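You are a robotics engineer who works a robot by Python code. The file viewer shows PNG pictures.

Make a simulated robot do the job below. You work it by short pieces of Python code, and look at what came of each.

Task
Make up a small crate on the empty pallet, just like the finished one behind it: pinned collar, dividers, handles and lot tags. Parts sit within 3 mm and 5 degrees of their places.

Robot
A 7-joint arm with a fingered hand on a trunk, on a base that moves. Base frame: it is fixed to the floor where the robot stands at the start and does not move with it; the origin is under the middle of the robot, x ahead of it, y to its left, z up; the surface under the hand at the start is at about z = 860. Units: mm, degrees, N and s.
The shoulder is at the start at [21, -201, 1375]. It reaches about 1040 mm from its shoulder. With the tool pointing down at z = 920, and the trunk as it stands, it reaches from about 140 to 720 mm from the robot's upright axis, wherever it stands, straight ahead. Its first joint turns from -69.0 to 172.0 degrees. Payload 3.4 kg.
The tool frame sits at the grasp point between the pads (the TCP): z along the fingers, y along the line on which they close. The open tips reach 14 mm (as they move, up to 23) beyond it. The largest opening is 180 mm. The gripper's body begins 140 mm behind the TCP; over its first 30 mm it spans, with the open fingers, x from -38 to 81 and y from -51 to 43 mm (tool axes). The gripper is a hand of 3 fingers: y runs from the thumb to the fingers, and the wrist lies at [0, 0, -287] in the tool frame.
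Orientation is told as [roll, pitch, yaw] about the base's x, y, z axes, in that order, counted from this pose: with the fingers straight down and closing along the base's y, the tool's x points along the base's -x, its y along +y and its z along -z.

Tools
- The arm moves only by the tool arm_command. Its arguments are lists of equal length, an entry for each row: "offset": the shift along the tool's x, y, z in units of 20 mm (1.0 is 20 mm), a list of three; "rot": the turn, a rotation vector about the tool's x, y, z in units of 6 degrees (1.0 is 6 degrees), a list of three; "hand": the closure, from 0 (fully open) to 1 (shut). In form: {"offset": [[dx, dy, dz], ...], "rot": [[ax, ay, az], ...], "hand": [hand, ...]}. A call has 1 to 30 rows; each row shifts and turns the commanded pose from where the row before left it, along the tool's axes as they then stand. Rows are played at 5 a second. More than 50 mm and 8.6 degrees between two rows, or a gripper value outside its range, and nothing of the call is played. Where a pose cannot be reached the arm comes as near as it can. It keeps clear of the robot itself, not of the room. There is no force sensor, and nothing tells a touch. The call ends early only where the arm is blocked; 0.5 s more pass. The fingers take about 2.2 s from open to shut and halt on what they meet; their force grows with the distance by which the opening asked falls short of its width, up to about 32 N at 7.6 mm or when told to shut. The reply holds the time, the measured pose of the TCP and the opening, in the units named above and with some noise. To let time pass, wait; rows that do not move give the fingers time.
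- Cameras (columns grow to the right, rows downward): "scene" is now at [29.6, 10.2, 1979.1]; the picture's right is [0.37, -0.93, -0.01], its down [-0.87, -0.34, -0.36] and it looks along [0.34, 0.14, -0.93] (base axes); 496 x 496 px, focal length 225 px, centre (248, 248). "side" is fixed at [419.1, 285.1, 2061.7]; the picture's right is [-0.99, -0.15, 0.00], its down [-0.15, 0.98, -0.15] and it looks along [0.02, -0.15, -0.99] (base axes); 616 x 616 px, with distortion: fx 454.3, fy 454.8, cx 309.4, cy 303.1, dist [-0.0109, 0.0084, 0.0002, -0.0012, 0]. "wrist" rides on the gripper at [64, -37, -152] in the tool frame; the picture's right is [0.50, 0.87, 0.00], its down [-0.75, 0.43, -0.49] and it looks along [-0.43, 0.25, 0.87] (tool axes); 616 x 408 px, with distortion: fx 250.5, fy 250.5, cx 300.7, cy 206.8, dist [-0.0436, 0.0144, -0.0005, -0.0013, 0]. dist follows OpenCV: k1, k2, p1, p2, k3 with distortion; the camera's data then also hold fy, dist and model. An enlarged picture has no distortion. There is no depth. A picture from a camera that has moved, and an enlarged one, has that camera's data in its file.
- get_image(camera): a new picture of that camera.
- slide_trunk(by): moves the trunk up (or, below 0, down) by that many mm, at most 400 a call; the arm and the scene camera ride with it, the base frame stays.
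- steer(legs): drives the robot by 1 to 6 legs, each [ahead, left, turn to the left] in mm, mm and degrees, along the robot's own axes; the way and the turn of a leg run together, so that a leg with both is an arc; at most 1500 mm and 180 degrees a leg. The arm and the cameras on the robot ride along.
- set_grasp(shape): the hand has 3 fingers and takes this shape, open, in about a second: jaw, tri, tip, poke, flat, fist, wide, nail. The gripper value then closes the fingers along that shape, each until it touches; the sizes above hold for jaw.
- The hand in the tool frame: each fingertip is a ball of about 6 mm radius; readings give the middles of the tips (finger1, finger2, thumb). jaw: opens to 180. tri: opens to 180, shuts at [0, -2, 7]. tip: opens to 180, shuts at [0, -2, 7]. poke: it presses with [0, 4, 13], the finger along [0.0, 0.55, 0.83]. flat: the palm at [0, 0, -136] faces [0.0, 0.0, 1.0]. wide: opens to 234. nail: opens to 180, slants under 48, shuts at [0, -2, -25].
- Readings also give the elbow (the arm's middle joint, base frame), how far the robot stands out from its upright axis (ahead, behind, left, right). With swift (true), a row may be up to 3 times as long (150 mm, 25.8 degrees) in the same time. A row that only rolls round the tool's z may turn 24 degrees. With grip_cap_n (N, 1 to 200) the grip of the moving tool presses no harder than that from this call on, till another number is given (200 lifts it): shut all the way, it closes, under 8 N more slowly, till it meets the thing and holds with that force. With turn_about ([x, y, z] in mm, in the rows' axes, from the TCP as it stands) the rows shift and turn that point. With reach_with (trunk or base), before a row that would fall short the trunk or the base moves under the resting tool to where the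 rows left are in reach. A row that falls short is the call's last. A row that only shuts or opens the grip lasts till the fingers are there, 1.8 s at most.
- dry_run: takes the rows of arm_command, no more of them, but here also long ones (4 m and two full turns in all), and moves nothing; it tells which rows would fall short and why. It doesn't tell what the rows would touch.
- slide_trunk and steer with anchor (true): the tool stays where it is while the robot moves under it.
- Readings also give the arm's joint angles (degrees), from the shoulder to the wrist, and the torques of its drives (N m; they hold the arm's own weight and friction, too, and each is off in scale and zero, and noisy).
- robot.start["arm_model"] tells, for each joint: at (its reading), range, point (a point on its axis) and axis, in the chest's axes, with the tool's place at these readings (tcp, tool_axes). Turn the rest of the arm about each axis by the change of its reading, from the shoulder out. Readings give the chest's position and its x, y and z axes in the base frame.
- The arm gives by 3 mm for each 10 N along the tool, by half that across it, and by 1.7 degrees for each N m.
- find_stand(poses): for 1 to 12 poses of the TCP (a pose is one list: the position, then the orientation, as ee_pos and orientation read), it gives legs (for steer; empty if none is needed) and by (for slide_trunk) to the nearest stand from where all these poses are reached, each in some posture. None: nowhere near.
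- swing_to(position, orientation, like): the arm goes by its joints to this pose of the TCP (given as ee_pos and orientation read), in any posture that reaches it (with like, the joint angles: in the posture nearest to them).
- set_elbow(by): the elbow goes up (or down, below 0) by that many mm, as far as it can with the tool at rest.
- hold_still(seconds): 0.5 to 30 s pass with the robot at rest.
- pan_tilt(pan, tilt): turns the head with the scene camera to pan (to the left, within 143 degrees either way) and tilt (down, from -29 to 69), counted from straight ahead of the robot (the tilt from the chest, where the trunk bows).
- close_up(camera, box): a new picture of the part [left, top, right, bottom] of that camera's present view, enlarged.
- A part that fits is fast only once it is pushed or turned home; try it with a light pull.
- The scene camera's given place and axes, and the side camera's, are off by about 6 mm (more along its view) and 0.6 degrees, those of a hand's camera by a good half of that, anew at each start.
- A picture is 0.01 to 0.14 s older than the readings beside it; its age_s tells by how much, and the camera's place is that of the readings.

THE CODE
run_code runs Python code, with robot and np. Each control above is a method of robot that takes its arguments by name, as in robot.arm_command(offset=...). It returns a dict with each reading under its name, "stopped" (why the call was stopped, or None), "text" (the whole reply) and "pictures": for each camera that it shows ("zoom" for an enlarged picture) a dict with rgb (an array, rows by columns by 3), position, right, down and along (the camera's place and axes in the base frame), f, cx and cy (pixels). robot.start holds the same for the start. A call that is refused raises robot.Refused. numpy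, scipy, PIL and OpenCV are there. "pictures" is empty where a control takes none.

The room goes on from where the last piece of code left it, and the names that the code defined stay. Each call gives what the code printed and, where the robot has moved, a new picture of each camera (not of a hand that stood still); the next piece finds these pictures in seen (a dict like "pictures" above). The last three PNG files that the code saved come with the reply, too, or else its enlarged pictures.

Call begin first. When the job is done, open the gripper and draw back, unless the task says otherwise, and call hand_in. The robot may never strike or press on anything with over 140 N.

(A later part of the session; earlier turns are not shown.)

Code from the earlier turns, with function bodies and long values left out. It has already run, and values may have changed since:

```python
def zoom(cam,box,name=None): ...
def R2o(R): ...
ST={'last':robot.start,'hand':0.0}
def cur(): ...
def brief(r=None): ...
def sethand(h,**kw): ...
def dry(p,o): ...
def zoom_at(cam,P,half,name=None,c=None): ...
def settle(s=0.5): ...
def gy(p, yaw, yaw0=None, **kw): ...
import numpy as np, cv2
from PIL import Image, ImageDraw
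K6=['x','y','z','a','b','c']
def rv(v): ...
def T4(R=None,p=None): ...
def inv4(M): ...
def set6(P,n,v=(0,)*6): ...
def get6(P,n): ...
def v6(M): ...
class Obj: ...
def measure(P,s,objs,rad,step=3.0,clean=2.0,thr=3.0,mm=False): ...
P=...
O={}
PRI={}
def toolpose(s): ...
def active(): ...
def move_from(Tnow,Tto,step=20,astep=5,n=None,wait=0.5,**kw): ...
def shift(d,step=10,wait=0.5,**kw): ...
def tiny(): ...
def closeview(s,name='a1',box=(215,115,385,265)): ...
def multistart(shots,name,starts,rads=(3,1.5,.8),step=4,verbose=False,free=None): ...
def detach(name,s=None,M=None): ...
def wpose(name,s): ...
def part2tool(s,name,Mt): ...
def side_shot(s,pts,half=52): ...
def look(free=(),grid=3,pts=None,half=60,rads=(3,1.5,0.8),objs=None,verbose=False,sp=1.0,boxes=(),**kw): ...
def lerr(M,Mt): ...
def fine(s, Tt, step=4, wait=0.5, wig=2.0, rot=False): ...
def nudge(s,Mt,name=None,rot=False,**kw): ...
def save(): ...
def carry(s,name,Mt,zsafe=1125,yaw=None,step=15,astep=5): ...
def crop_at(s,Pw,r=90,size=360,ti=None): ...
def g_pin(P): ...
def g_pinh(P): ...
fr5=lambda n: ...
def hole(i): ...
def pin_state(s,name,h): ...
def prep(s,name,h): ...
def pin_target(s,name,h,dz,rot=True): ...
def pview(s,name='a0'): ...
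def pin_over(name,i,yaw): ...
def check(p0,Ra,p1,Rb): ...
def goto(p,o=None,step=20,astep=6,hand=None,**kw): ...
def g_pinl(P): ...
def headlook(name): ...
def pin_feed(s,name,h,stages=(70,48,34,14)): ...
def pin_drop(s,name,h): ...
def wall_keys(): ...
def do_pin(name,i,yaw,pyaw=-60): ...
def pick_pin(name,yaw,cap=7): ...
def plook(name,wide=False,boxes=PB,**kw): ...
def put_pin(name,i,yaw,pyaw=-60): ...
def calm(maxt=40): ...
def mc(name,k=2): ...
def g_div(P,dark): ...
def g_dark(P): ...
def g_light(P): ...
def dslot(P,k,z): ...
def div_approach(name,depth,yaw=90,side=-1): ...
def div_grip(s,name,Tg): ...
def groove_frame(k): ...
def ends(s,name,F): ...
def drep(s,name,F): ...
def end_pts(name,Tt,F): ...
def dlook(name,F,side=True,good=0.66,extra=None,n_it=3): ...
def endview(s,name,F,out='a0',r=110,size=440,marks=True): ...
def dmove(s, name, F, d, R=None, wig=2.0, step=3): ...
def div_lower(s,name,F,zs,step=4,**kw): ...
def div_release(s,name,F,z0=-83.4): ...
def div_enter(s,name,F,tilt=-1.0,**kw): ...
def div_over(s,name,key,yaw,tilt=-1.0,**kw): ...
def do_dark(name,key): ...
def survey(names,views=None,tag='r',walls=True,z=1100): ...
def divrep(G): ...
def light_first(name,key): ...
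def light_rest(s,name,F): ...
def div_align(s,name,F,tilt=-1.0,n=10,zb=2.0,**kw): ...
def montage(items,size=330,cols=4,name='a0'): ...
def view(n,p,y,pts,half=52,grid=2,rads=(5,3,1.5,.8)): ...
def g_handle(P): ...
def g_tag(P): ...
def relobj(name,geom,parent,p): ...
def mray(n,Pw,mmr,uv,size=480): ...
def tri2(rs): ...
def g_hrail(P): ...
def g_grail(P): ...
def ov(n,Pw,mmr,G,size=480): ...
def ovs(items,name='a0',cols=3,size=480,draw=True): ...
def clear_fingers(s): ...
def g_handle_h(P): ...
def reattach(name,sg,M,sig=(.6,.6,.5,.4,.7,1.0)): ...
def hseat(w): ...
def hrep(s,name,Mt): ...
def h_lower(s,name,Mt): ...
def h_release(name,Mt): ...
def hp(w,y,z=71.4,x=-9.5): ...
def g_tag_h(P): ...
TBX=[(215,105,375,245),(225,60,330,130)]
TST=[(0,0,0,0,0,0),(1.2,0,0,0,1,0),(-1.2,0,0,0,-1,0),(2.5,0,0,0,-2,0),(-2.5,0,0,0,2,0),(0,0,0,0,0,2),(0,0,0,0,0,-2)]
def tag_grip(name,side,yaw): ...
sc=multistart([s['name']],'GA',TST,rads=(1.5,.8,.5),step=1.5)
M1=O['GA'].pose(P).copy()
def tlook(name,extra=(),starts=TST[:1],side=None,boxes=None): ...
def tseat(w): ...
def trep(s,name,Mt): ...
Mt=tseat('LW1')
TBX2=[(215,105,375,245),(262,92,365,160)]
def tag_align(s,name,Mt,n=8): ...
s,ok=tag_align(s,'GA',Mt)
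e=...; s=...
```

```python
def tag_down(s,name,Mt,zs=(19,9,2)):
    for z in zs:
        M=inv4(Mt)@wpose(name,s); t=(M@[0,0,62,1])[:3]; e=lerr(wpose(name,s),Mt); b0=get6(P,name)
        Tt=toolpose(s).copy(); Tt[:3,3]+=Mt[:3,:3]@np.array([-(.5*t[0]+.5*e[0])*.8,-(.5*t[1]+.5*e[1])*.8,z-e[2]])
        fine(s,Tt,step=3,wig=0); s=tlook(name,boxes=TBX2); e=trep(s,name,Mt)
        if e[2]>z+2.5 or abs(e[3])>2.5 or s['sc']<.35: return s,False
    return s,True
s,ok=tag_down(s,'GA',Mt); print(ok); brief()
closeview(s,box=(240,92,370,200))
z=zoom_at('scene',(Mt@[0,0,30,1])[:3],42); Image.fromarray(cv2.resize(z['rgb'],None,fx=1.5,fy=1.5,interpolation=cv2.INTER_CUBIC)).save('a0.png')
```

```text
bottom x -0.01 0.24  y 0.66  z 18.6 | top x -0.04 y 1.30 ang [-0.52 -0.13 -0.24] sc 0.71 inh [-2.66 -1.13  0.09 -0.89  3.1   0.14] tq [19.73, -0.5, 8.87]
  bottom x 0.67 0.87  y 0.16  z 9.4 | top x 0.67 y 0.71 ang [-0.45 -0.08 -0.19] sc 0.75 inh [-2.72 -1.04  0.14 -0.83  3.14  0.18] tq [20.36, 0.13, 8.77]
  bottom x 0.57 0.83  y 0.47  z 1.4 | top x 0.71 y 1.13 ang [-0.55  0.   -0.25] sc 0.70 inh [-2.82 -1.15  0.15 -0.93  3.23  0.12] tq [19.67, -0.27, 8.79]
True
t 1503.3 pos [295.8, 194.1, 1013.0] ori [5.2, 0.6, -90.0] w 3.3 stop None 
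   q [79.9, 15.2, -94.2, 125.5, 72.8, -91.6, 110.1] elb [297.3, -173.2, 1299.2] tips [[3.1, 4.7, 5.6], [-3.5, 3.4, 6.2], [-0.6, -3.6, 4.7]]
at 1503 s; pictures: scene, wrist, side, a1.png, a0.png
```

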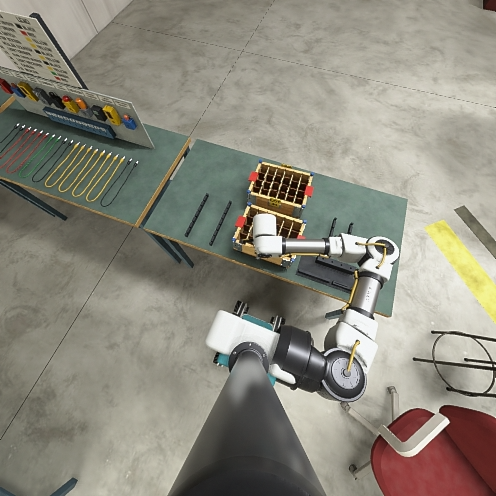

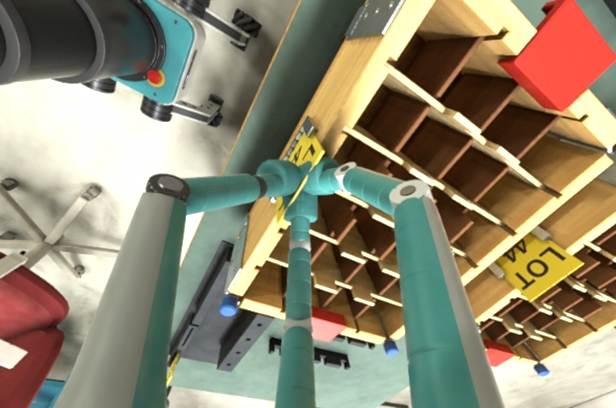

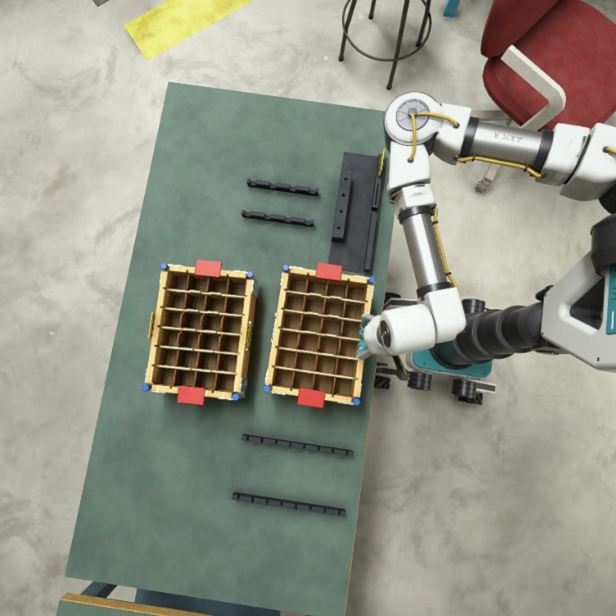

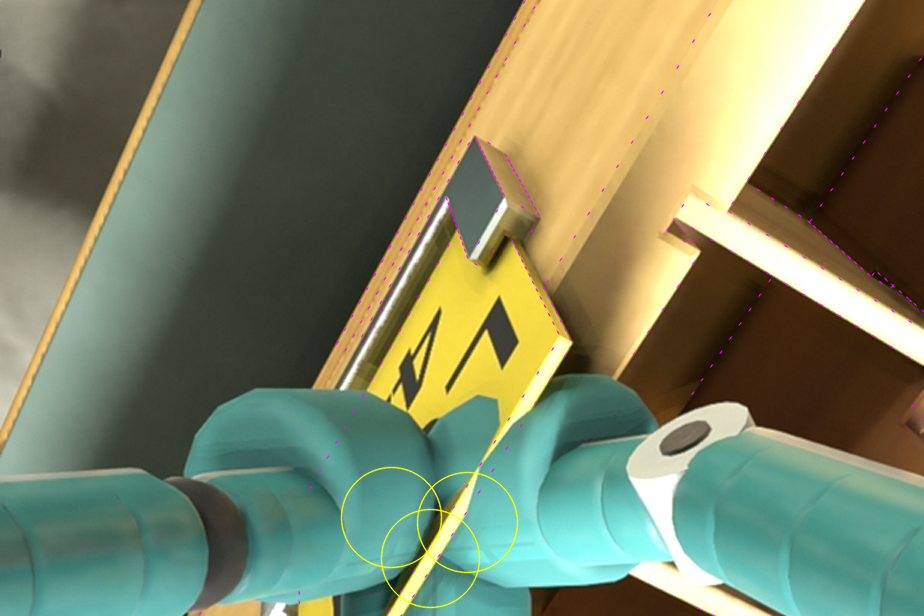

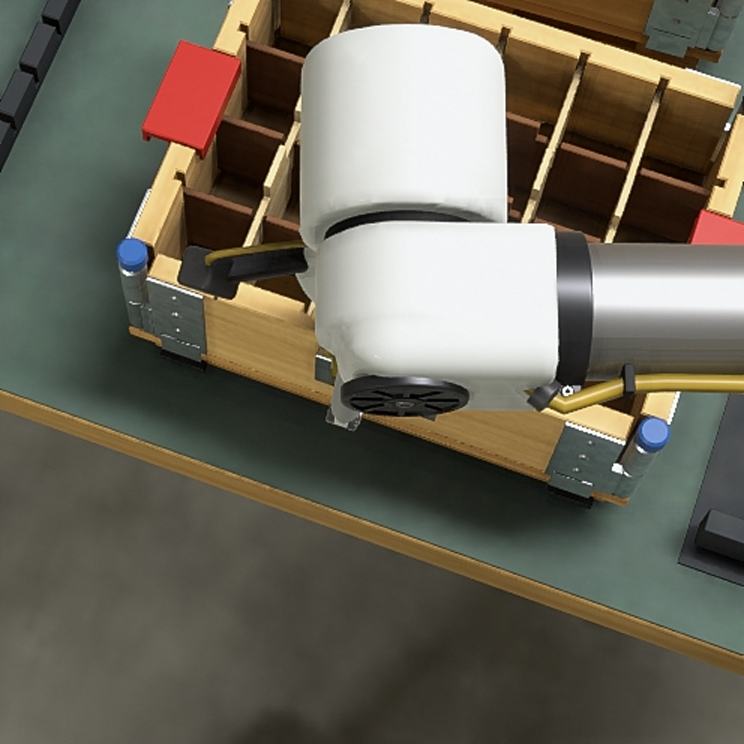

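```python
def tag_release(s,name,Mt):
    e=lerr(wpose(name,s),Mt); shift([0,0,-max(e[2],0)-1.0],step=1.5); s=tlook(name,boxes=TBX2); trep(s,name,Mt)
    sethand(0.8); settle(.8); detach(name,M=Mt); O[name].geom=g_tag
    for k in K6: PRI.pop(name+'.'+k,None)
    shift([0,0,45],step=6,wait=0); ST['hand']=0.0; shift([0,0,5],step=6)
    ST['placed'].append(name); save()
tag_release(s,'GA',Mt)
ob=lambda nm:[q if q.name!=nm else Obj(nm,q.geom,q.pose,False,False) for q in active()]
s=view('n1',[275,205,1062],-35,[(Mt@[0,0,35,1])[:3],(Mt@[0,25,35,1])[:3],(Mt@[0,-25,35,1])[:3]],rads=(3,1.5,.8))
s['sc']=multistart(['n1'],'GA',TST[:3],rads=(1.5,.8,.5),step=1.5); trep(s,'GA',Mt)
ovs([('n1',(Mt@[0,0,40,1])[:3],50)],'a0',cols=1,size=800)
```

```text
bottom x -0.77 -0.63  y 0.11  z -0.7 | top x -0.37 y 0.26 ang [-0.13  0.27 -0.13] sc 0.76 inh [-3.18 -0.61  0.12 -0.5   3.52  0.24] tq [19.53, -0.24, 8.62]
n1 [-0.41 -0.21  1.51 -0.06 -0.06  0.  ]
  bottom x 0.13 0.06  y 0.23  z 2.5 | top x -2.00 y 0.05 ang [ 0.15 -1.72  0.07] sc 0.71 inh [ 0.1   0.23  2.47  0.15 -1.72  0.07] tq [19.96, 0.41, 8.95]
at 1513 s; pictures: scene, wrist, side, a0.png
```

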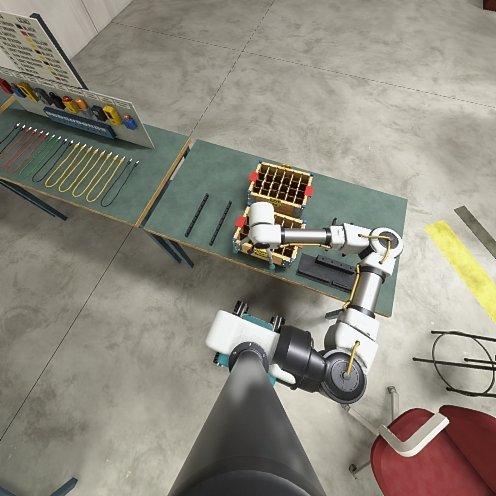

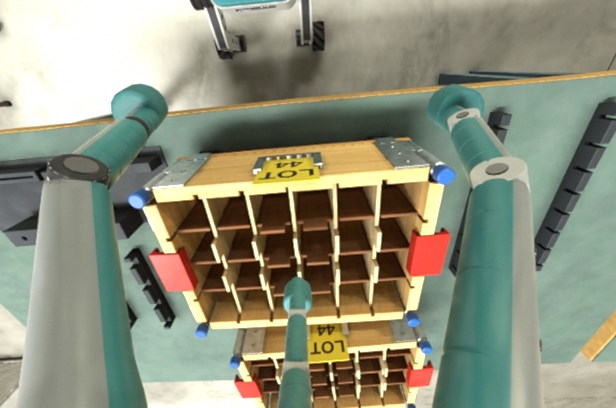

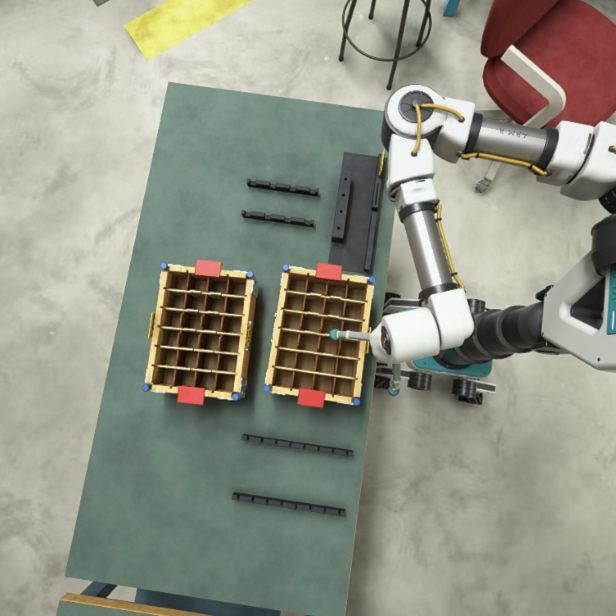

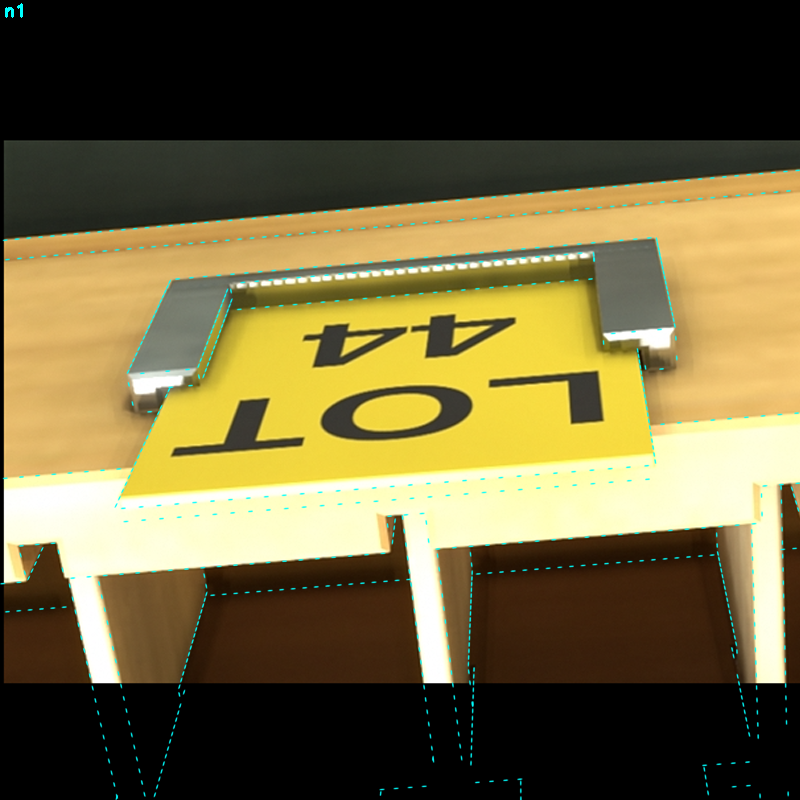

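```python
set6(P,'GA')
s=tag_grip('GB',+1,-90)
O['GB'].geom=g_tag_h
set6(P,'GB',[-0.2,0.07,0.08,-0.19,0.3,0.0])
sc=multistart([s['name']],'GB',TST,rads=(1.5,.8,.5),step=1.5); print(sc,v6(O['GB'].pose(P)),'in tool',v6(inv4(toolpose(s))@O['GB'].pose(P))[:3])
assert sc>.5
reattach('GB',s,O['GB'].pose(P).copy(),sig=(3,1.5,.4,.6,3,2))
shift([0,0,15],step=4); s=tlook('GB'); print(s['sc'],v6(wpose('GB',s)),get6(P,'GB')); brief()
assert s['sc']>.4 and wpose('GB',s)[2,3]>872
shift([0,0,35],step=5); s=tlook('GB',starts=TST); print(s['sc'],v6(wpose('GB',s)),get6(P,'GB')); brief()
closeview(s,box=(215,90,375,240))
```

```text
above [-2.86 -1.15 -2.43  0.1   0.09 -0.06] sc 0.94 [ 312.01 -295.53  863.88   -0.19    0.24    0.41]
[ 0.77 -0.63  0.26  0.11  0.04 -0.05]
[ 0.71  1.17  0.94  0.11  0.02 -0.16]
  tool err [-0.28  1.32  0.2   0.03  0.05 -0.13]
  tool err [-0.39  0.28 -0.67  0.1   0.02 -0.07]
t 1531.6 pos [313.9, -297.4, 932.2] ori [0.2, -0.1, -89.5] w 1.9 stop None 
   q [68.1, 79.9, -92.3, 125.7, 71.9, -73.2, 47.7] elb [11.7, -474.7, 1335.4] tips [[3.1, 3.1, 6.2], [-2.4, 2.8, 6.1], [0.0, -3.3, 5.6]]
0.6683579255004647 [ 307.76 -294.53  863.88   -0.2     2.25   -4.31] in tool [ 1.2  -6.67 68.33]
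0.6312746212151373 [ 310.53 -294.5   863.85   -0.21    2.1     1.25] in tool [ 1.21 -3.89 68.35]
0.6123578464449213 [ 310.97 -295.43  879.69   -0.3     2.13    1.24] [ 0.12 -0.19 -0.08 -0.09 -0.02 -0.08]
t 1533.3 pos [313.8, -296.9, 946.6] ori [0.2, -0.1, -89.5] w 1.9 stop None 
   q [69.2, 80.6, -91.0, 126.6, 73.6, -75.1, 47.3] elb [8.1, -475.9, 1339.1] tips [[3.1, 3.1, 6.2], [-2.4, 2.8, 6.1], [0.0, -3.3, 5.6]]
0.6200132733471911 [ 307.47 -295.92  913.95   -0.8     5.38    1.31] [-3.06 -1.22 -0.1  -0.54  3.15  0.08]
t 1535.6 pos [311.9, -295.0, 983.0] ori [0.1, -0.1, -89.5] w 1.9 stop None 
   q [71.7, 81.9, -88.0, 128.6, 77.4, -79.2, 46.9] elb [2.8, -476.3, 1348.0] tips [[3.1, 3.1, 6.2], [-2.8, 3.6, 6.3], [0.0, -3.3, 5.6]]
at 1536 s; pictures: scene, wrist, side, a1.png
```

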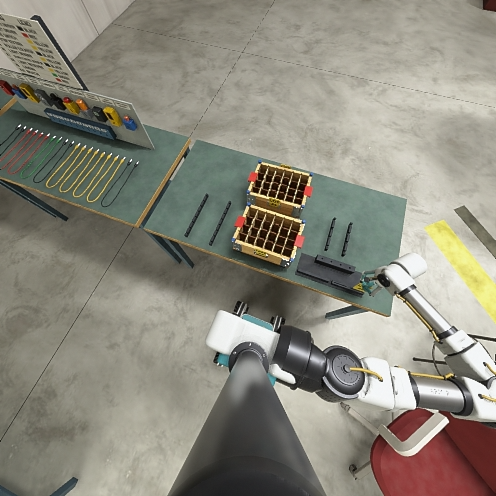

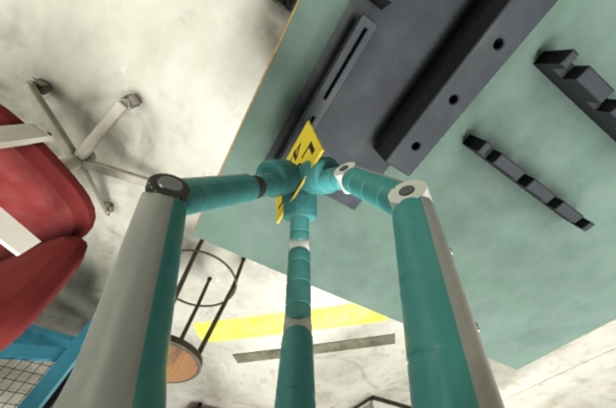

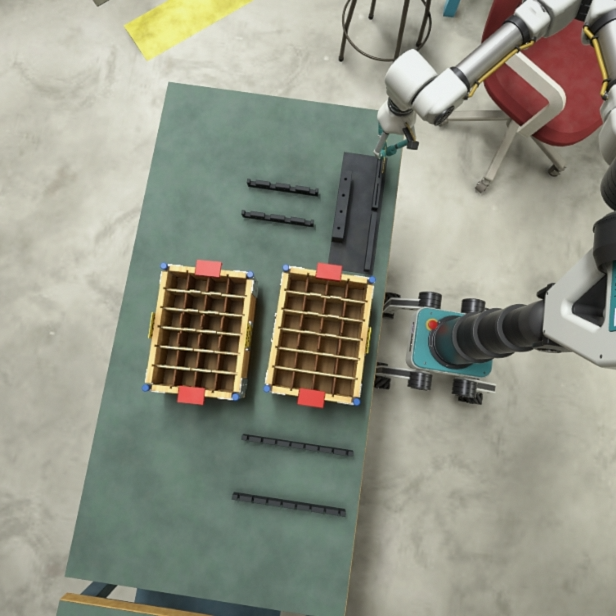

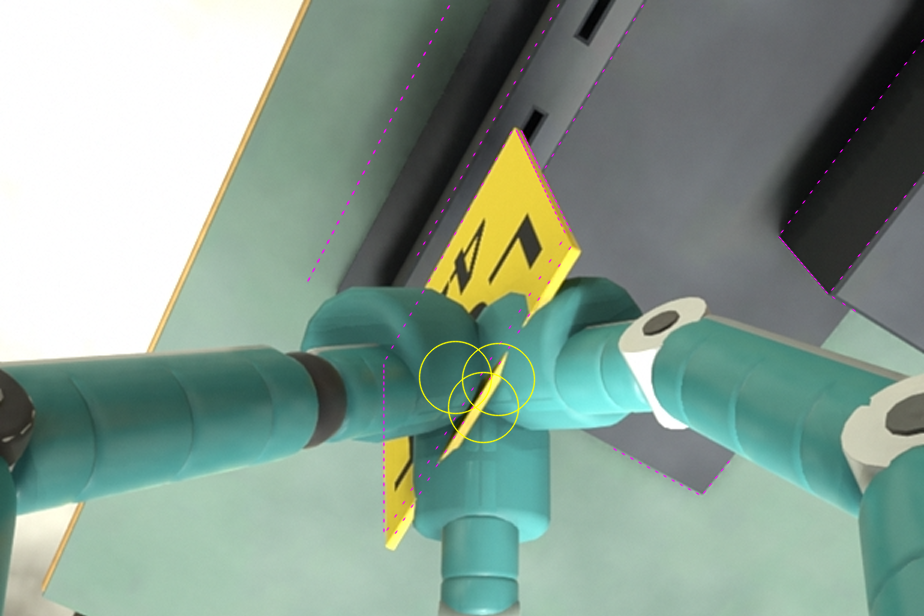

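```python
if '_measure0' not in globals(): _measure0=measure
def measure(P,s,objs,rad,**kw):
    out=_measure0(P,s,objs,rad,**kw)
    for g in out:
        if g['o'].geom is g_tag_h and s['cam']=='wrist':
            def teal(x,tile,n):
                bad=np.zeros(len(x),bool)
                for ti in set(tile.tolist()):
                    q=np.nonzero(tile==ti)[0]; p=s['pics'][ti]; h,w=p['rgb'].shape[:2]
                    for d in(-3,0,3):
                        uv=x[q]*p['f']+[p['cx']-.5,p['cy']-.5]+n[q]*d
                        c=p['rgb'][np.clip(np.round(uv[:,1]).astype(int),0,h-1),np.clip(np.round(uv[:,0]).astype(int),0,w-1)].astype(float)
                        bad[q]|=(c[:,0]<.68*c[:,1])&(c[:,2]>.85*c[:,1])
                return bad
            k=~teal(g['obs'],g['tile'],g['n'])
            for key in ['J','W','n','F','tile','E','w','z','obs']: g[key]=g[key][k]
            k=~teal(g['allx'],g['alltile'],np.stack([-g['allt'][:,1],g['allt'][:,0]],1))
            for key in ['allx','alltile','allt']: g[key]=g[key][k]
    return out
TST2=TST+[(0,0,0,0,0,-1),(0,0,0,0,0,1),(1,0,0,0,-.5,-1.5),(0,-1,1,0,0,-1),(0,1,-1,0,0,-1)]
s['pics'].append(zoom('wrist',(235,165,338,233))); s['pics'].append(zoom('wrist',(262,110,365,178)))
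sc=multistart([s['name']],'GB',TST2,rads=(1.5,.8,.5),step=1.2,verbose=True); print(sc,v6(wpose('GB',s)),get6(P,'GB'))
M=wpose('GB',s)
ovs([(s['name'],(M@[0,25,35,1])[:3],22),(s['name'],(M@[0,-25,62,1])[:3],12)],'a0',cols=2,size=700)
```

```text
(0, 0, 0, 0, 0, 0) [-3.07 -1.26 -0.17 -0.56  3.19  0.06] 0.73
(1.2, 0, 0, 0, 1, 0) [-3.12 -0.33 -0.01  0.19  4.49  0.06] 0.52
(-1.2, 0, 0, 0, -1, 0) [-3.16 -1.03 -0.01 -0.47  1.44 -0.3 ] 0.36
(2.5, 0, 0, 0, -2, 0) [-1.03 -1.32 -0.01 -0.41  1.44  0.06] 0.3
(-2.5, 0, 0, 0, 2, 0) [-6.92  1.09 -0.06  1.15  6.4   0.55] 0.46
(0, 0, 0, 0, 0, 2) [-3.07 -1.26 -0.17 -0.56  3.19  0.06] 0.72
(0, 0, 0, 0, 0, -2) [-3.16 -0.39 -0.01 -0.6   3.16 -0.33] 0.58
(0, 0, 0, 0, 0, -1) [-3.07 -1.26 -0.16 -0.56  3.19  0.06] 0.72
(0, 0, 0, 0, 0, 1) [-3.07 -1.26 -0.17 -0.56  3.19  0.06] 0.73
(1, 0, 0, 0, -0.5, -1.5) [-3.32 -0.59  0.06  0.01  4.23 -1.16] 0.49
(0, -1, 1, 0, 0, -1) [-3.06 -1.1  -0.12 -0.13  3.17  0.18] 0.5
(0, 1, -1, 0, 0, -1) [-3.16 -0.39 -0.01 -0.6   3.16 -0.32] 0.58
0.7253404975355172 [ 307.46 -295.96  913.88   -0.83    5.42    1.29] [-3.07 -1.26 -0.17 -0.56  3.19  0.06]
at 1536 s; pictures: a0.png
```

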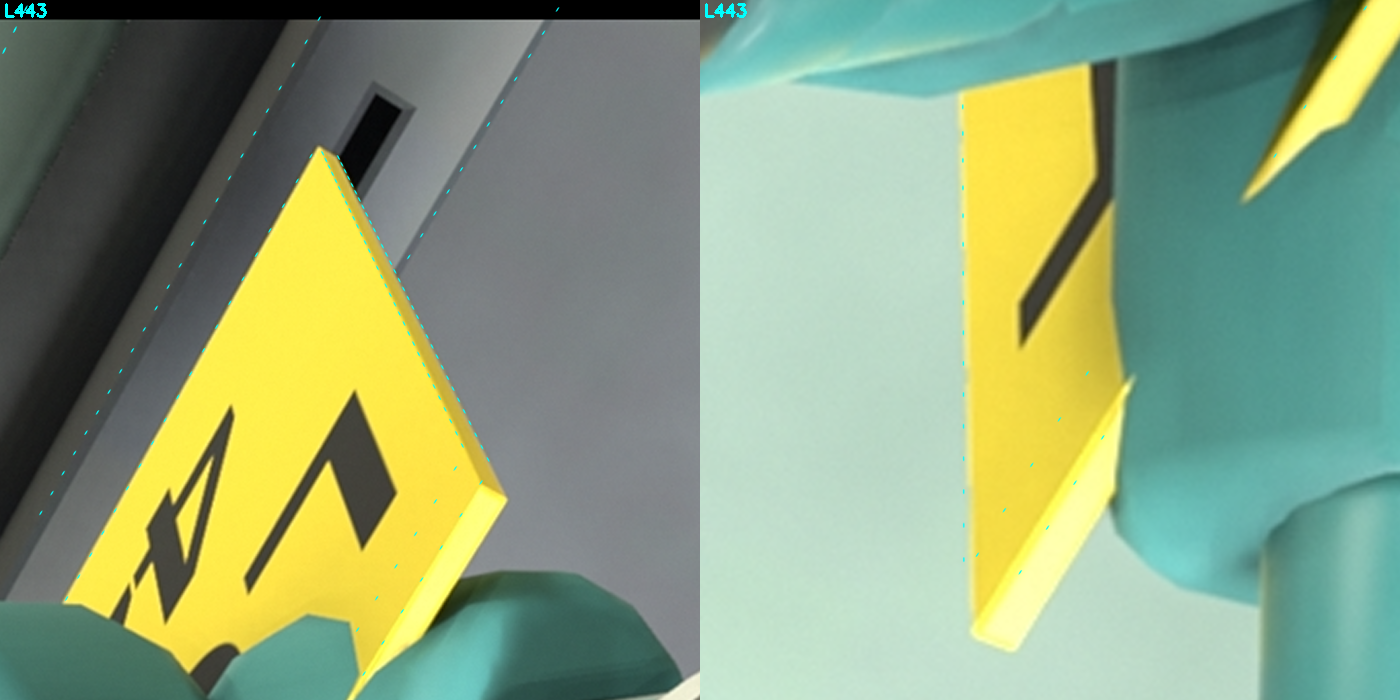

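```python
from scipy.optimize import least_squares
c1=(M@[0,25,35,1])[:3]; c2=(M@[0,-25,62,1])[:3]; t=P['GT']/2; H=P['GH']
obs=[(mray(s['name'],c1,22,(320,147),700),[-t,30,0]),(mray(s['name'],c1,22,(338,156),700),[t,30,0]),(mray(s['name'],c1,22,(483,484),700),[-t,30,H]),(mray(s['name'],c1,22,(507,499),700),[t,30,H]),
     (mray(s['name'],c2,12,(274,634),700),[-t,-30,H]),(mray(s['name'],c2,12,(316,651),700),[t,-30,H])]
def res(v):
    set6(P,'GB',v); Mw=wpose('GB',s)
    return np.concatenate([np.cross((Mw@np.r_[q,1])[:3]-o,d) for (o,d),q in obs]+[[v[2]*.03]])
r=least_squares(res,get6(P,'GB').astype(float),diff_step=None,x_scale=1.0); res(r.x); print(r.x,np.abs(r.fun).max(),v6(wpose('GB',s)),'in tool',(inv4(toolpose(s))@wpose('GB',s)@[0,0,H-8,1])[:3])
for k,v_,q in zip(K6,r.x,(3,1.5,.5,1,3,1.5)): PRI['GB.'+k]=(v_,q)
sc=multistart([s['name']],'GB',TST[:1],rads=(.6,.5,.4),step=1.2,verbose=True); print(sc,v6(wpose('GB',s)),get6(P,'GB'))
ovs([(s['name'],c1,22),(s['name'],c2,12)],'a0',cols=2,size=700)
```

```text
[-3.46 -0.9   2.6   0.04  4.15 -0.11] 0.07807589897677918 [ 307.17 -295.6   916.66   -0.23    6.39    1.11] in tool [ 0.38 -0.41  4.34]
(0, 0, 0, 0, 0, 0) [-3.53 -0.93  2.46  0.07  4.24 -0.12] 0.89
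0.8873873137076467 [ 307.1  -295.63  916.52   -0.21    6.48    1.1 ] [-3.53 -0.93  2.46  0.07  4.24 -0.12]
at 1536 s; pictures: a0.png
```

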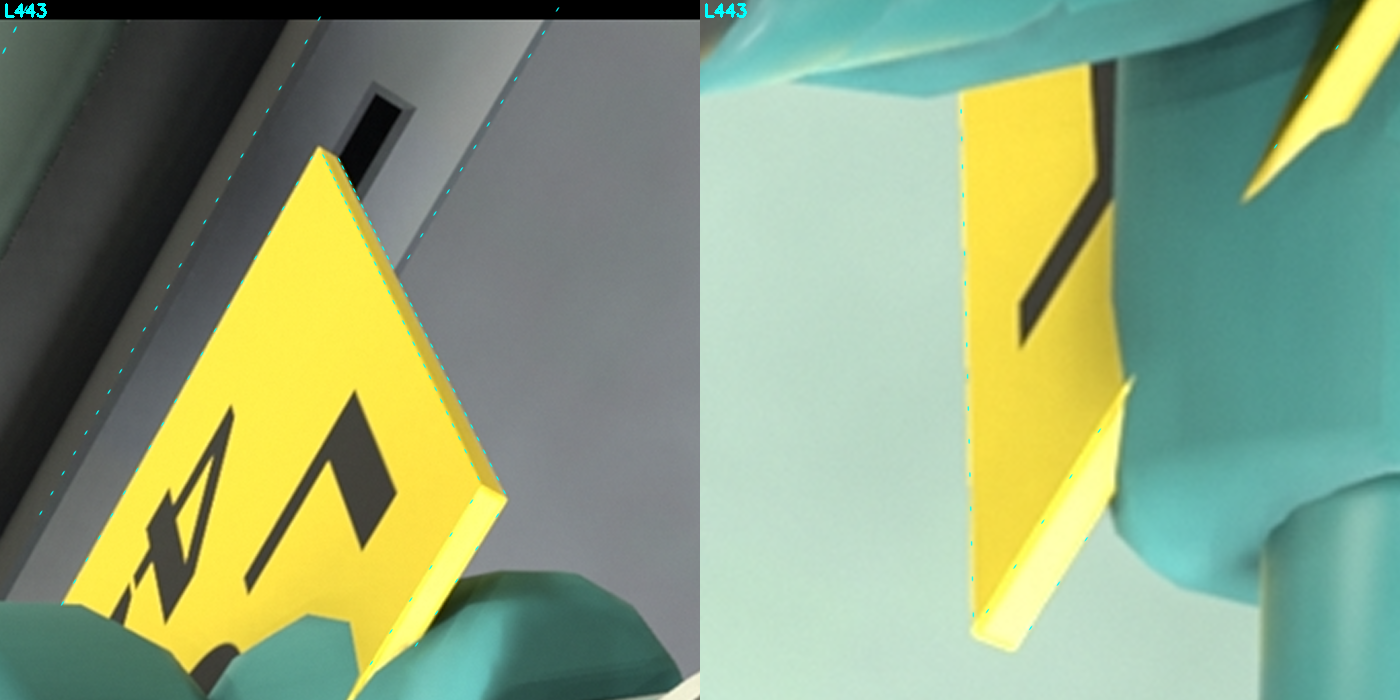

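```python
P['GH']=70.0
def tseat(w): return O[w].pose(P)@T4(None,[-8.65,0,38.2])
PRI['GB.z']=(1.2,.3)
set6(P,'GB',get6(P,'GB')+[0.1,-.2,-1.0,0,0,0])
sc=multistart([s['name']],'GB',TST[:1],rads=(.8,.6,.5,.4),step=1.2,verbose=True)
TBX2=[(215,105,375,245),(262,105,365,173),(240,165,343,233)]
TST3=[(0,0,0,0,0,0),(-.8,0,0,0,.8,0),(-1.6,0,0,0,1.6,0),(.8,0,0,0,-.8,0)]
Mt=tseat('LW2')
shift([0,0,1115-cur()[0][2]],step=12,wait=0)
gy([420,-150,1115],0,step=15,astep=5)
Tt=part2tool(s,'GB',Mt@T4(None,[-8,0,0]))
gy([Tt[0,3],Tt[1,3],1115],90.5,step=15,astep=5); settle(.8)
s=tlook('GB',starts=TST3,boxes=TBX2); e=trep(s,'GB',Mt); brief()
M=wpose('GB',s)
ovs([(s['name'],(M@[0,25,35,1])[:3],22),(s['name'],(M@[0,-25,62,1])[:3],12)],'a0',cols=2,size=600)
```

```text
(0, 0, 0, 0, 0, 0) [-3.38 -1.16  1.28  0.06  4.25 -0.28] 0.89
  bottom x -18.23 -18.89  y 0.09  z 106.5 | top x -8.31 y 0.30 ang [-0.13  8.42  0.62] sc 0.78 inh [-5.04 -1.45  1.32 -0.03  6.04  0.06] tq [26.27, 0.52, 8.61]
t 1548.7 pos [528.7, 193.1, 1117.3] ori [-0.4, -0.1, 90.3] w 2.3 stop None 
   q [89.7, 4.8, -82.7, 76.1, 87.2, -96.8, -109.7] elb [312.6, -103.3, 1364.8] tips [[3.0, 4.4, 7.4], [-2.7, 4.4, 6.7], [0.0, -3.3, 5.6]]
at 1549 s; pictures: scene, wrist, side, a0.png
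```

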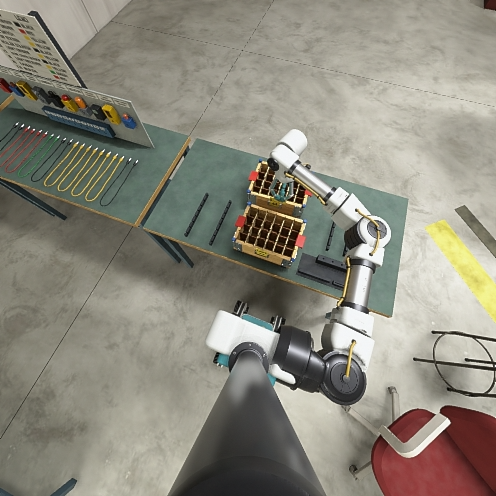

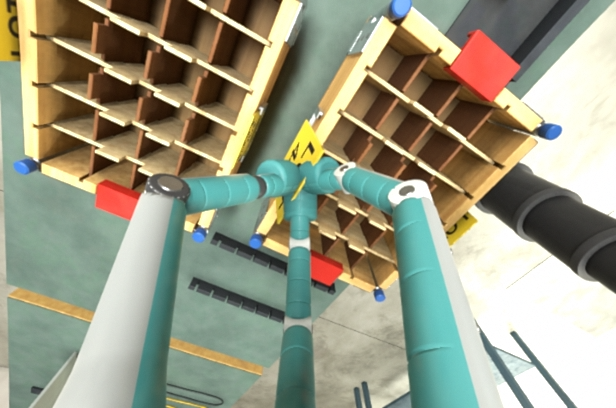

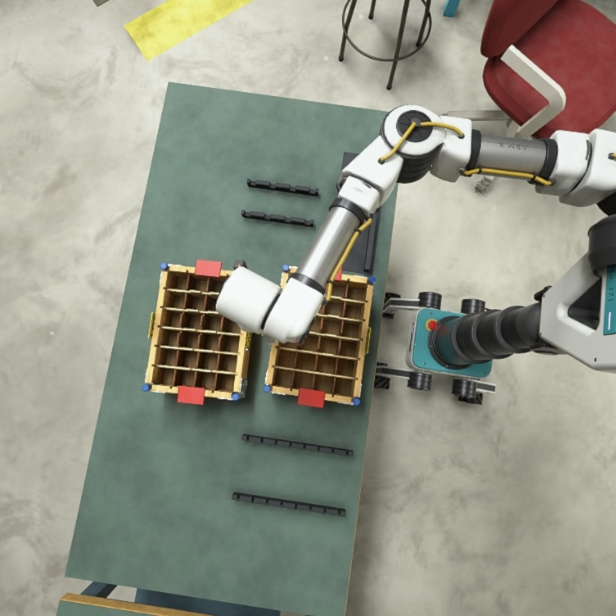

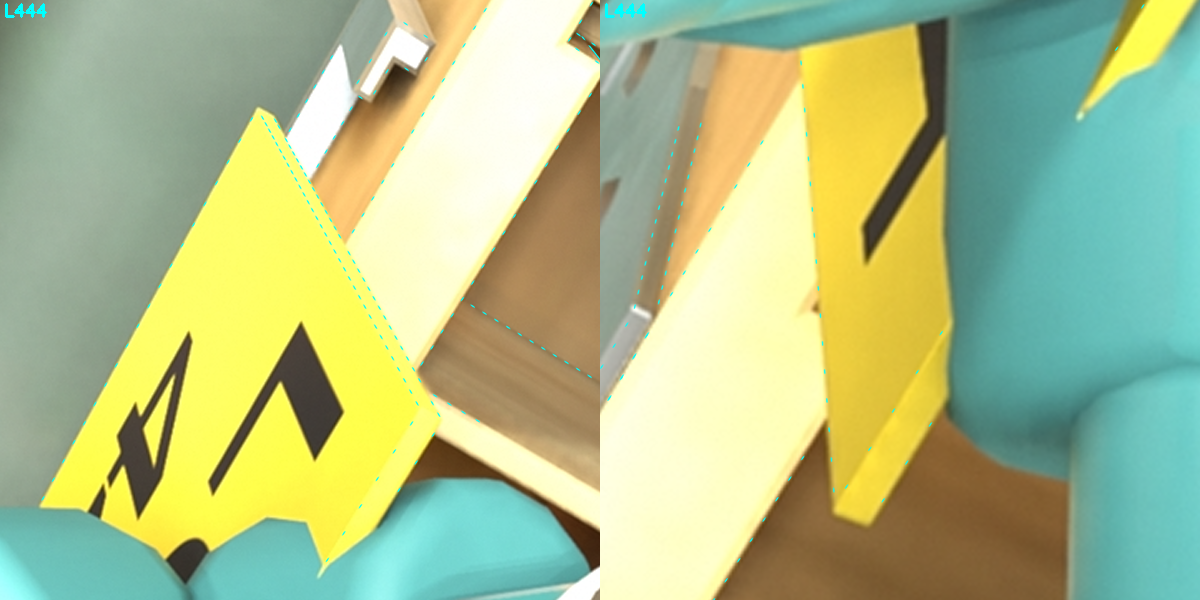

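```python
Tt=part2tool(s,'GB',Mt@T4(rv([0,-.7,0]),[-6,0,64])); print(Tt[:3,3],R2o(Tt[:3,:3]))
Tl=part2tool(s,'GB',Mt@T4(rv([0,-1.5,0]),[0,0,0])); print(dry(Tl[:3,3],Tl[:3,:3]))
move_from(toolpose(s),Tt,step=6); settle(.5)
s=tlook('GB',starts=TST3,boxes=TBX2); e=trep(s,'GB',Mt)
assert s['sc']>.5 and e[0]<-2
nudge(s,Mt@T4(rv([0,-.7,0]),[-2.5,0,41]),rot=True,wig=0)
s=tlook('GB',starts=TST3,boxes=TBX2); e=trep(s,'GB',Mt); brief()
closeview(s,box=(240,92,370,200))
```

```text
[ 526.95  194.4  1075.83] [ 8.69  0.22 89.68]
every row is in reach
fingertips at the last pose, as now bent (base frame): [[516.0, 193.0, 1005.0], [516.0, 199.0, 1004.0], [524.0, 196.0, 1005.0]]
  bottom x -6.25 -6.74  y -0.00  z 62.8 | top x -7.16 y -0.06 ang [ 0.05 -0.55  0.47] sc 0.83 inh [-5.2  -1.53  1.32 -0.09  6.22  0.06] tq [27.18, 0.55, 7.41]
  bottom x -1.87 -1.88  y -0.82  z 41.0 | top x -2.52 y -0.87 ang [ 0.04 -0.53  0.01] sc 0.75 inh [-5.26 -1.5   1.32 -0.04  6.3   0.09] tq [27.29, -0.13, 7.55]
t 1553.6 pos [523.4, 195.5, 1052.2] ori [8.9, 0.2, 89.8] w 2.3 stop None 
   q [85.6, -0.1, -84.2, 63.0, 90.9, -97.3, -116.8] elb [311.7, -69.7, 1333.2] tips [[3.0, 4.4, 7.4], [-2.7, 4.4, 6.7], [0.0, -3.3, 5.6]]
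at 1554 s; pictures: scene, wrist, side, a1.png
```

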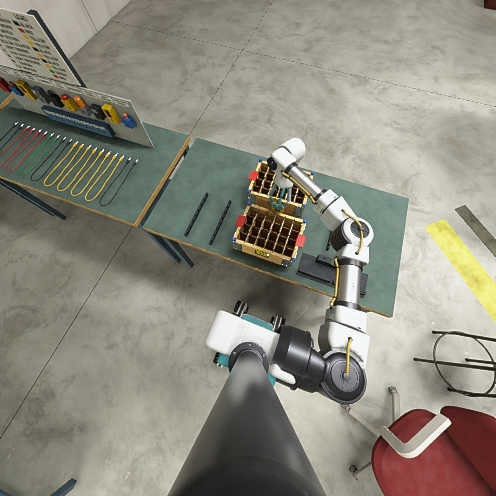

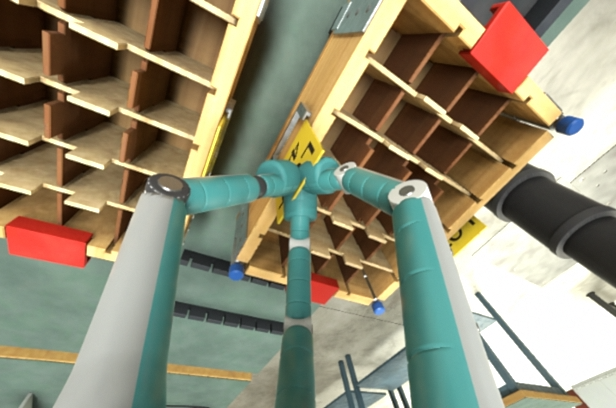

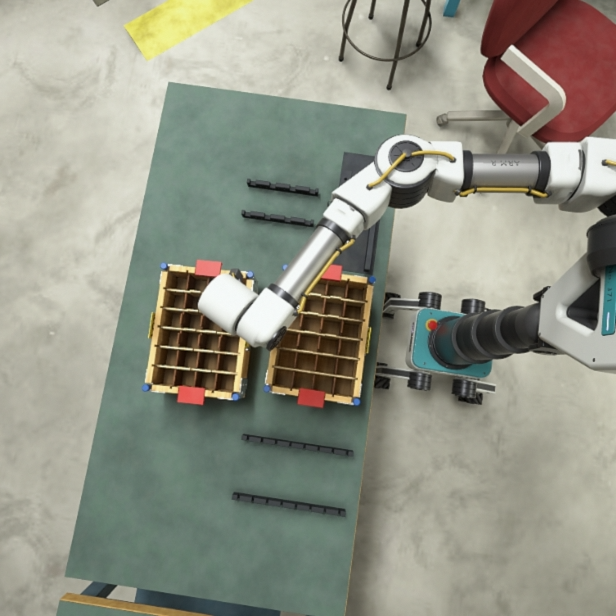

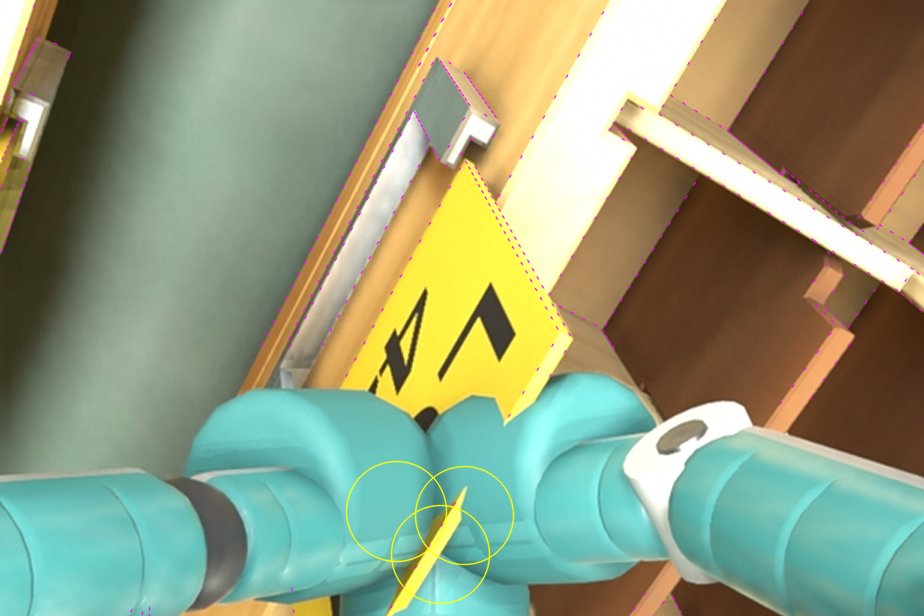

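```python
s,ok=tag_align(s,'GB',Mt); print(ok)
if ok:
    e=lerr(wpose('GB',s),Mt)
    nudge(s,Mt@T4(None,[0.6,e[1]*.5,29]),wig=0,step=2); s=tlook('GB',boxes=TBX2); trep(s,'GB',Mt); brief()
closeview(s,box=(240,92,370,200))
```

```text
bottom x 0.11 0.04  y -0.14  z 36.7 | top x -0.55 y -0.30 ang [ 0.14 -0.52  0.06] sc 0.75 inh [-5.27 -1.44  1.31  0.07  6.3   0.13] tq [26.82, -0.41, 7.62]
  bottom x 1.20 1.23  y 0.44  z 36.2 | top x 1.27 y 0.48 ang [-0.03  0.05 -0.02] sc 0.74 inh [-5.8  -1.56  1.34 -0.1   6.85  0.05] tq [26.54, 0.15, 7.79]
True
  bottom x 0.51 0.46  y -0.53  z 28.3 | top x 0.59 y -0.61 ang [0.06 0.09 0.05] sc 0.81 inh [-5.84 -1.48  1.33 -0.    6.9   0.12] tq [27.1, 0.08, 7.65]
t 1557.6 pos [518.6, 195.1, 1038.9] ori [8.9, 0.2, 89.8] w 2.3 stop None 
   q [84.5, 0.3, -84.6, 63.9, 90.1, -96.5, -116.3] elb [307.1, -73.8, 1326.6] tips [[3.0, 4.4, 7.4], [-2.7, 4.4, 6.7], [0.0, -3.3, 5.6]]
at 1558 s; pictures: scene, wrist, side, a1.png
```

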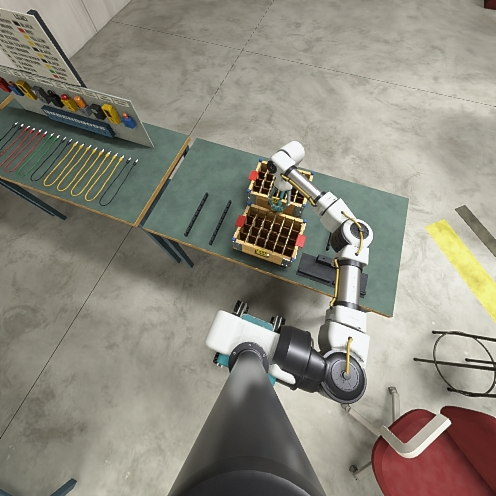

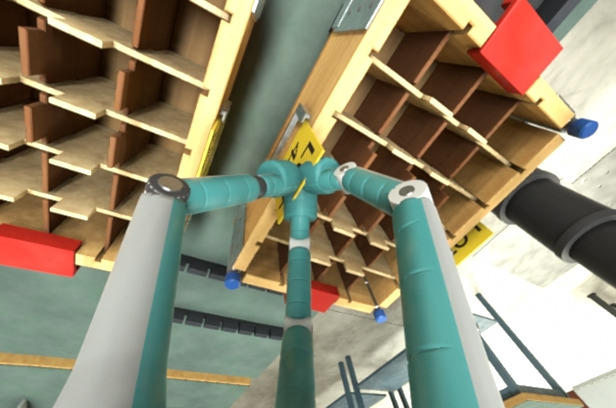

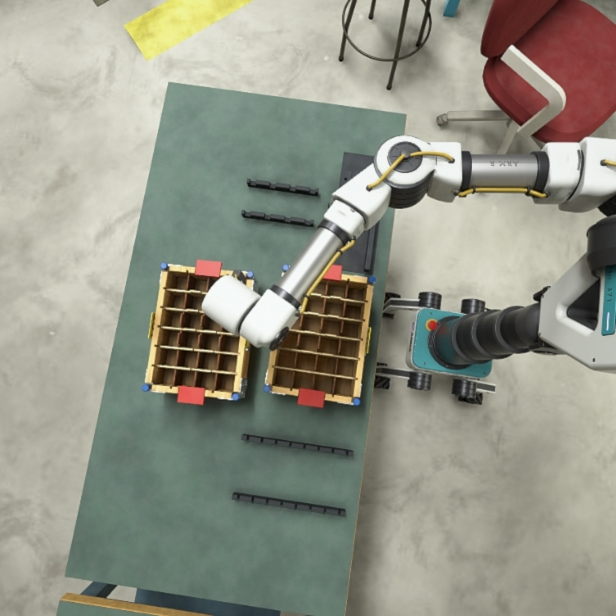

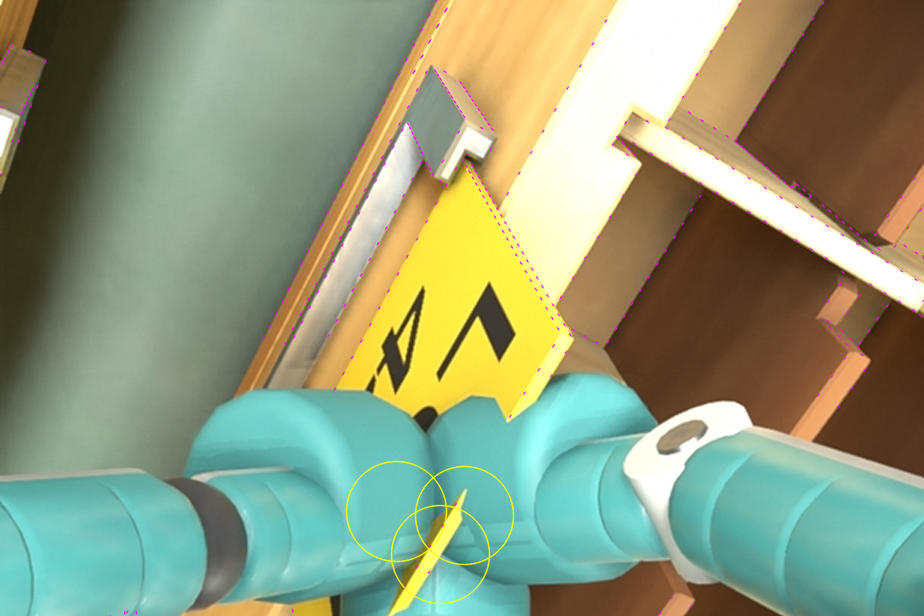

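```python
s,ok=tag_down(s,'GB',Mt); print(ok); brief()
closeview(s,box=(240,92,370,200))
if ok:
    tag_release(s,'GB',Mt); brief()
tiny()
```

```text
bottom x 1.03 1.02  y 0.51  z 19.6 | top x 0.98 y 0.40 ang [ 0.09 -0.03  0.  ] sc 0.70 inh [-5.86 -1.4   1.35  0.07  6.92  0.11] tq [26.89, -0.5, 7.57]
  bottom x 0.51 0.54  y 0.47  z 8.7 | top x 0.58 y 0.46 ang [ 0.01  0.05 -0.03] sc 0.79 inh [-5.93 -1.46  1.34 -0.01  6.99  0.08] tq [26.91, -0.18, 7.57]
  bottom x -0.23 -0.04  y -0.26  z 1.8 | top x -0.29 y -0.36 ang [ 0.08 -0.12 -0.19] sc 0.78 inh [-5.73 -1.39  1.34  0.04  6.83 -0.07] tq [27.21, -0.58, 7.58]
True
t 1563.0 pos [520.0, 194.3, 1012.8] ori [9.1, 0.2, 89.5] w 2.3 stop None 
   q [82.3, -0.1, -85.3, 62.6, 88.6, -94.8, -117.3] elb [308.0, -72.0, 1312.3] tips [[3.0, 4.4, 7.4], [-2.7, 4.4, 6.7], [0.0, -3.3, 5.6]]
  bottom x -0.04 0.11  y -0.90  z -1.3 | top x 0.13 y -0.94 ang [ 0.04  0.07 -0.14] sc 0.70 inh [-5.86 -1.46  1.34  0.    7.01 -0.02] tq [26.59, -0.57, 7.16]
t 1570.0 pos [519.3, 193.3, 1061.2] ori [9.0, 0.1, 89.7] w 178.1 stop None 
   q [84.6, 0.4, -82.7, 64.1, 89.6, -98.2, -116.2] elb [309.1, -75.1, 1337.0] tips [[83.1, 47.7, 7.9], [-82.9, 46.7, 6.6], [0.2, -96.4, 7.3]]
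at 1570 s; pictures: scene, wrist, side, a1.png, z.png
```

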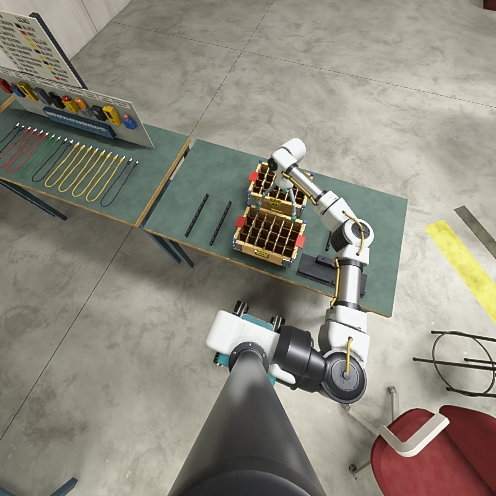

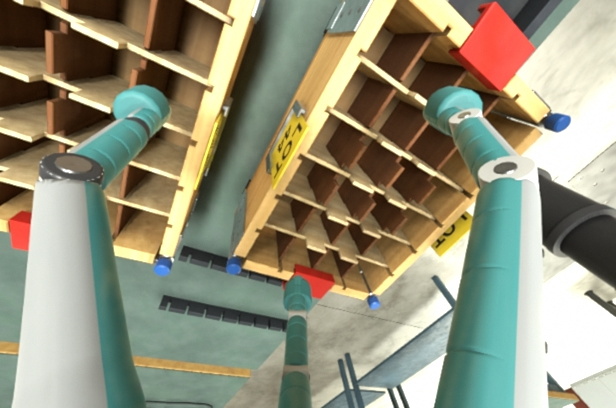

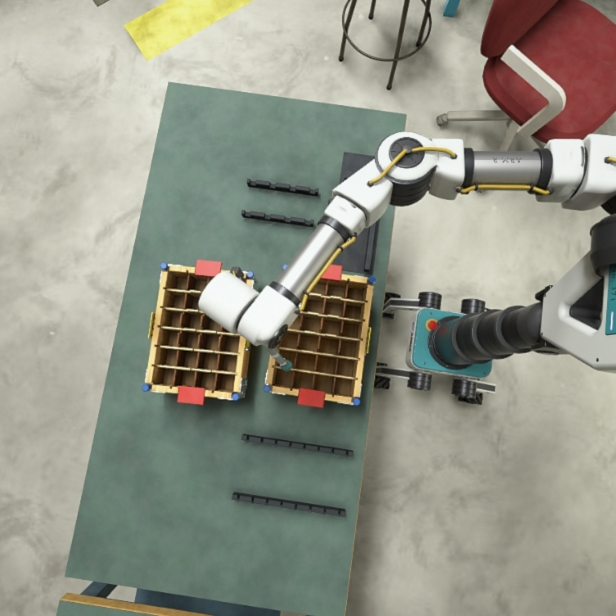

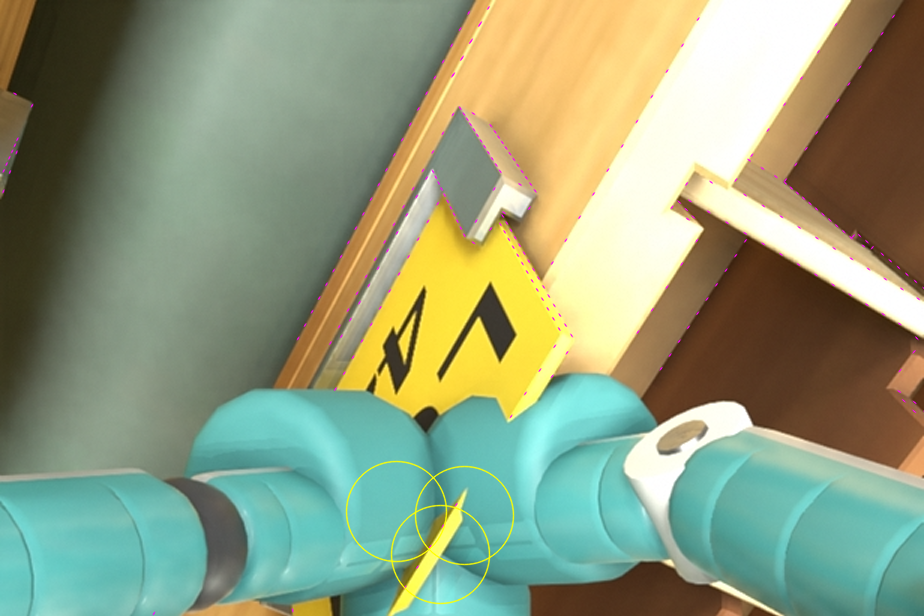

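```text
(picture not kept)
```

```python
shift([0,0,15],step=8,wait=0)
goto([519,193,1075],[0,0,90]); ST['yaw']=90
pp=lambda n,q=(0,0,0):(O[n].pose(P)@np.r_[q,1])[:3]
gA_,gB_=pp('GA',(0,0,50)),pp('GB',(0,0,50)); hA_,hB_=pp('HA',(-8,0,-5)),pp('HB',(-8,0,-5))
fs=[]
for n,p,y,pts in [('f1',[560,180,1065],132,[gB_,gA_]),('f2',[430,170,1065],128,[gA_]),('f3',[400,215,1065],48,[hB_]),('f7',[400,25,1065],45,[hA_]),('f5',[400,205,1065],-45,[gB_]),('f4',[280,205,1065],-42,[gA_,gB_]),('f6',[415,190,1065],-105,[hA_]),('f8',[415,350,1065],-100,[hB_])]:
    try:
        view(n,p,y,pts,grid=3,rads=(3,1.5,.8)); fs.append(n)
    except Exception as e_: print(n,'skipped',str(e_)[:200])
tiny()
```

```text
f1 [-0.3  -0.57  0.08  0.07  0.06  0.04]
f2 [-0.66 -0.74  1.23  0.03 -0.02  0.  ]
f3 [ 0.35 -0.01 -0.32  0.04 -0.03 -0.03]
f7 [-1.01 -0.47 -0.86 -0.    0.02 -0.04]
f5 [-0.11 -0.06  0.8  -0.01  0.02 -0.07]
f4 [-0.28 -0.21  0.43 -0.07 -0.07 -0.01]
f6 [ 0.21  0.14 -0.1  -0.06 -0.06 -0.01]
f8 [ 0.51 -0.36  0.18 -0.11  0.03  0.04]
at 1601 s; pictures: scene, wrist, side, z.png
```

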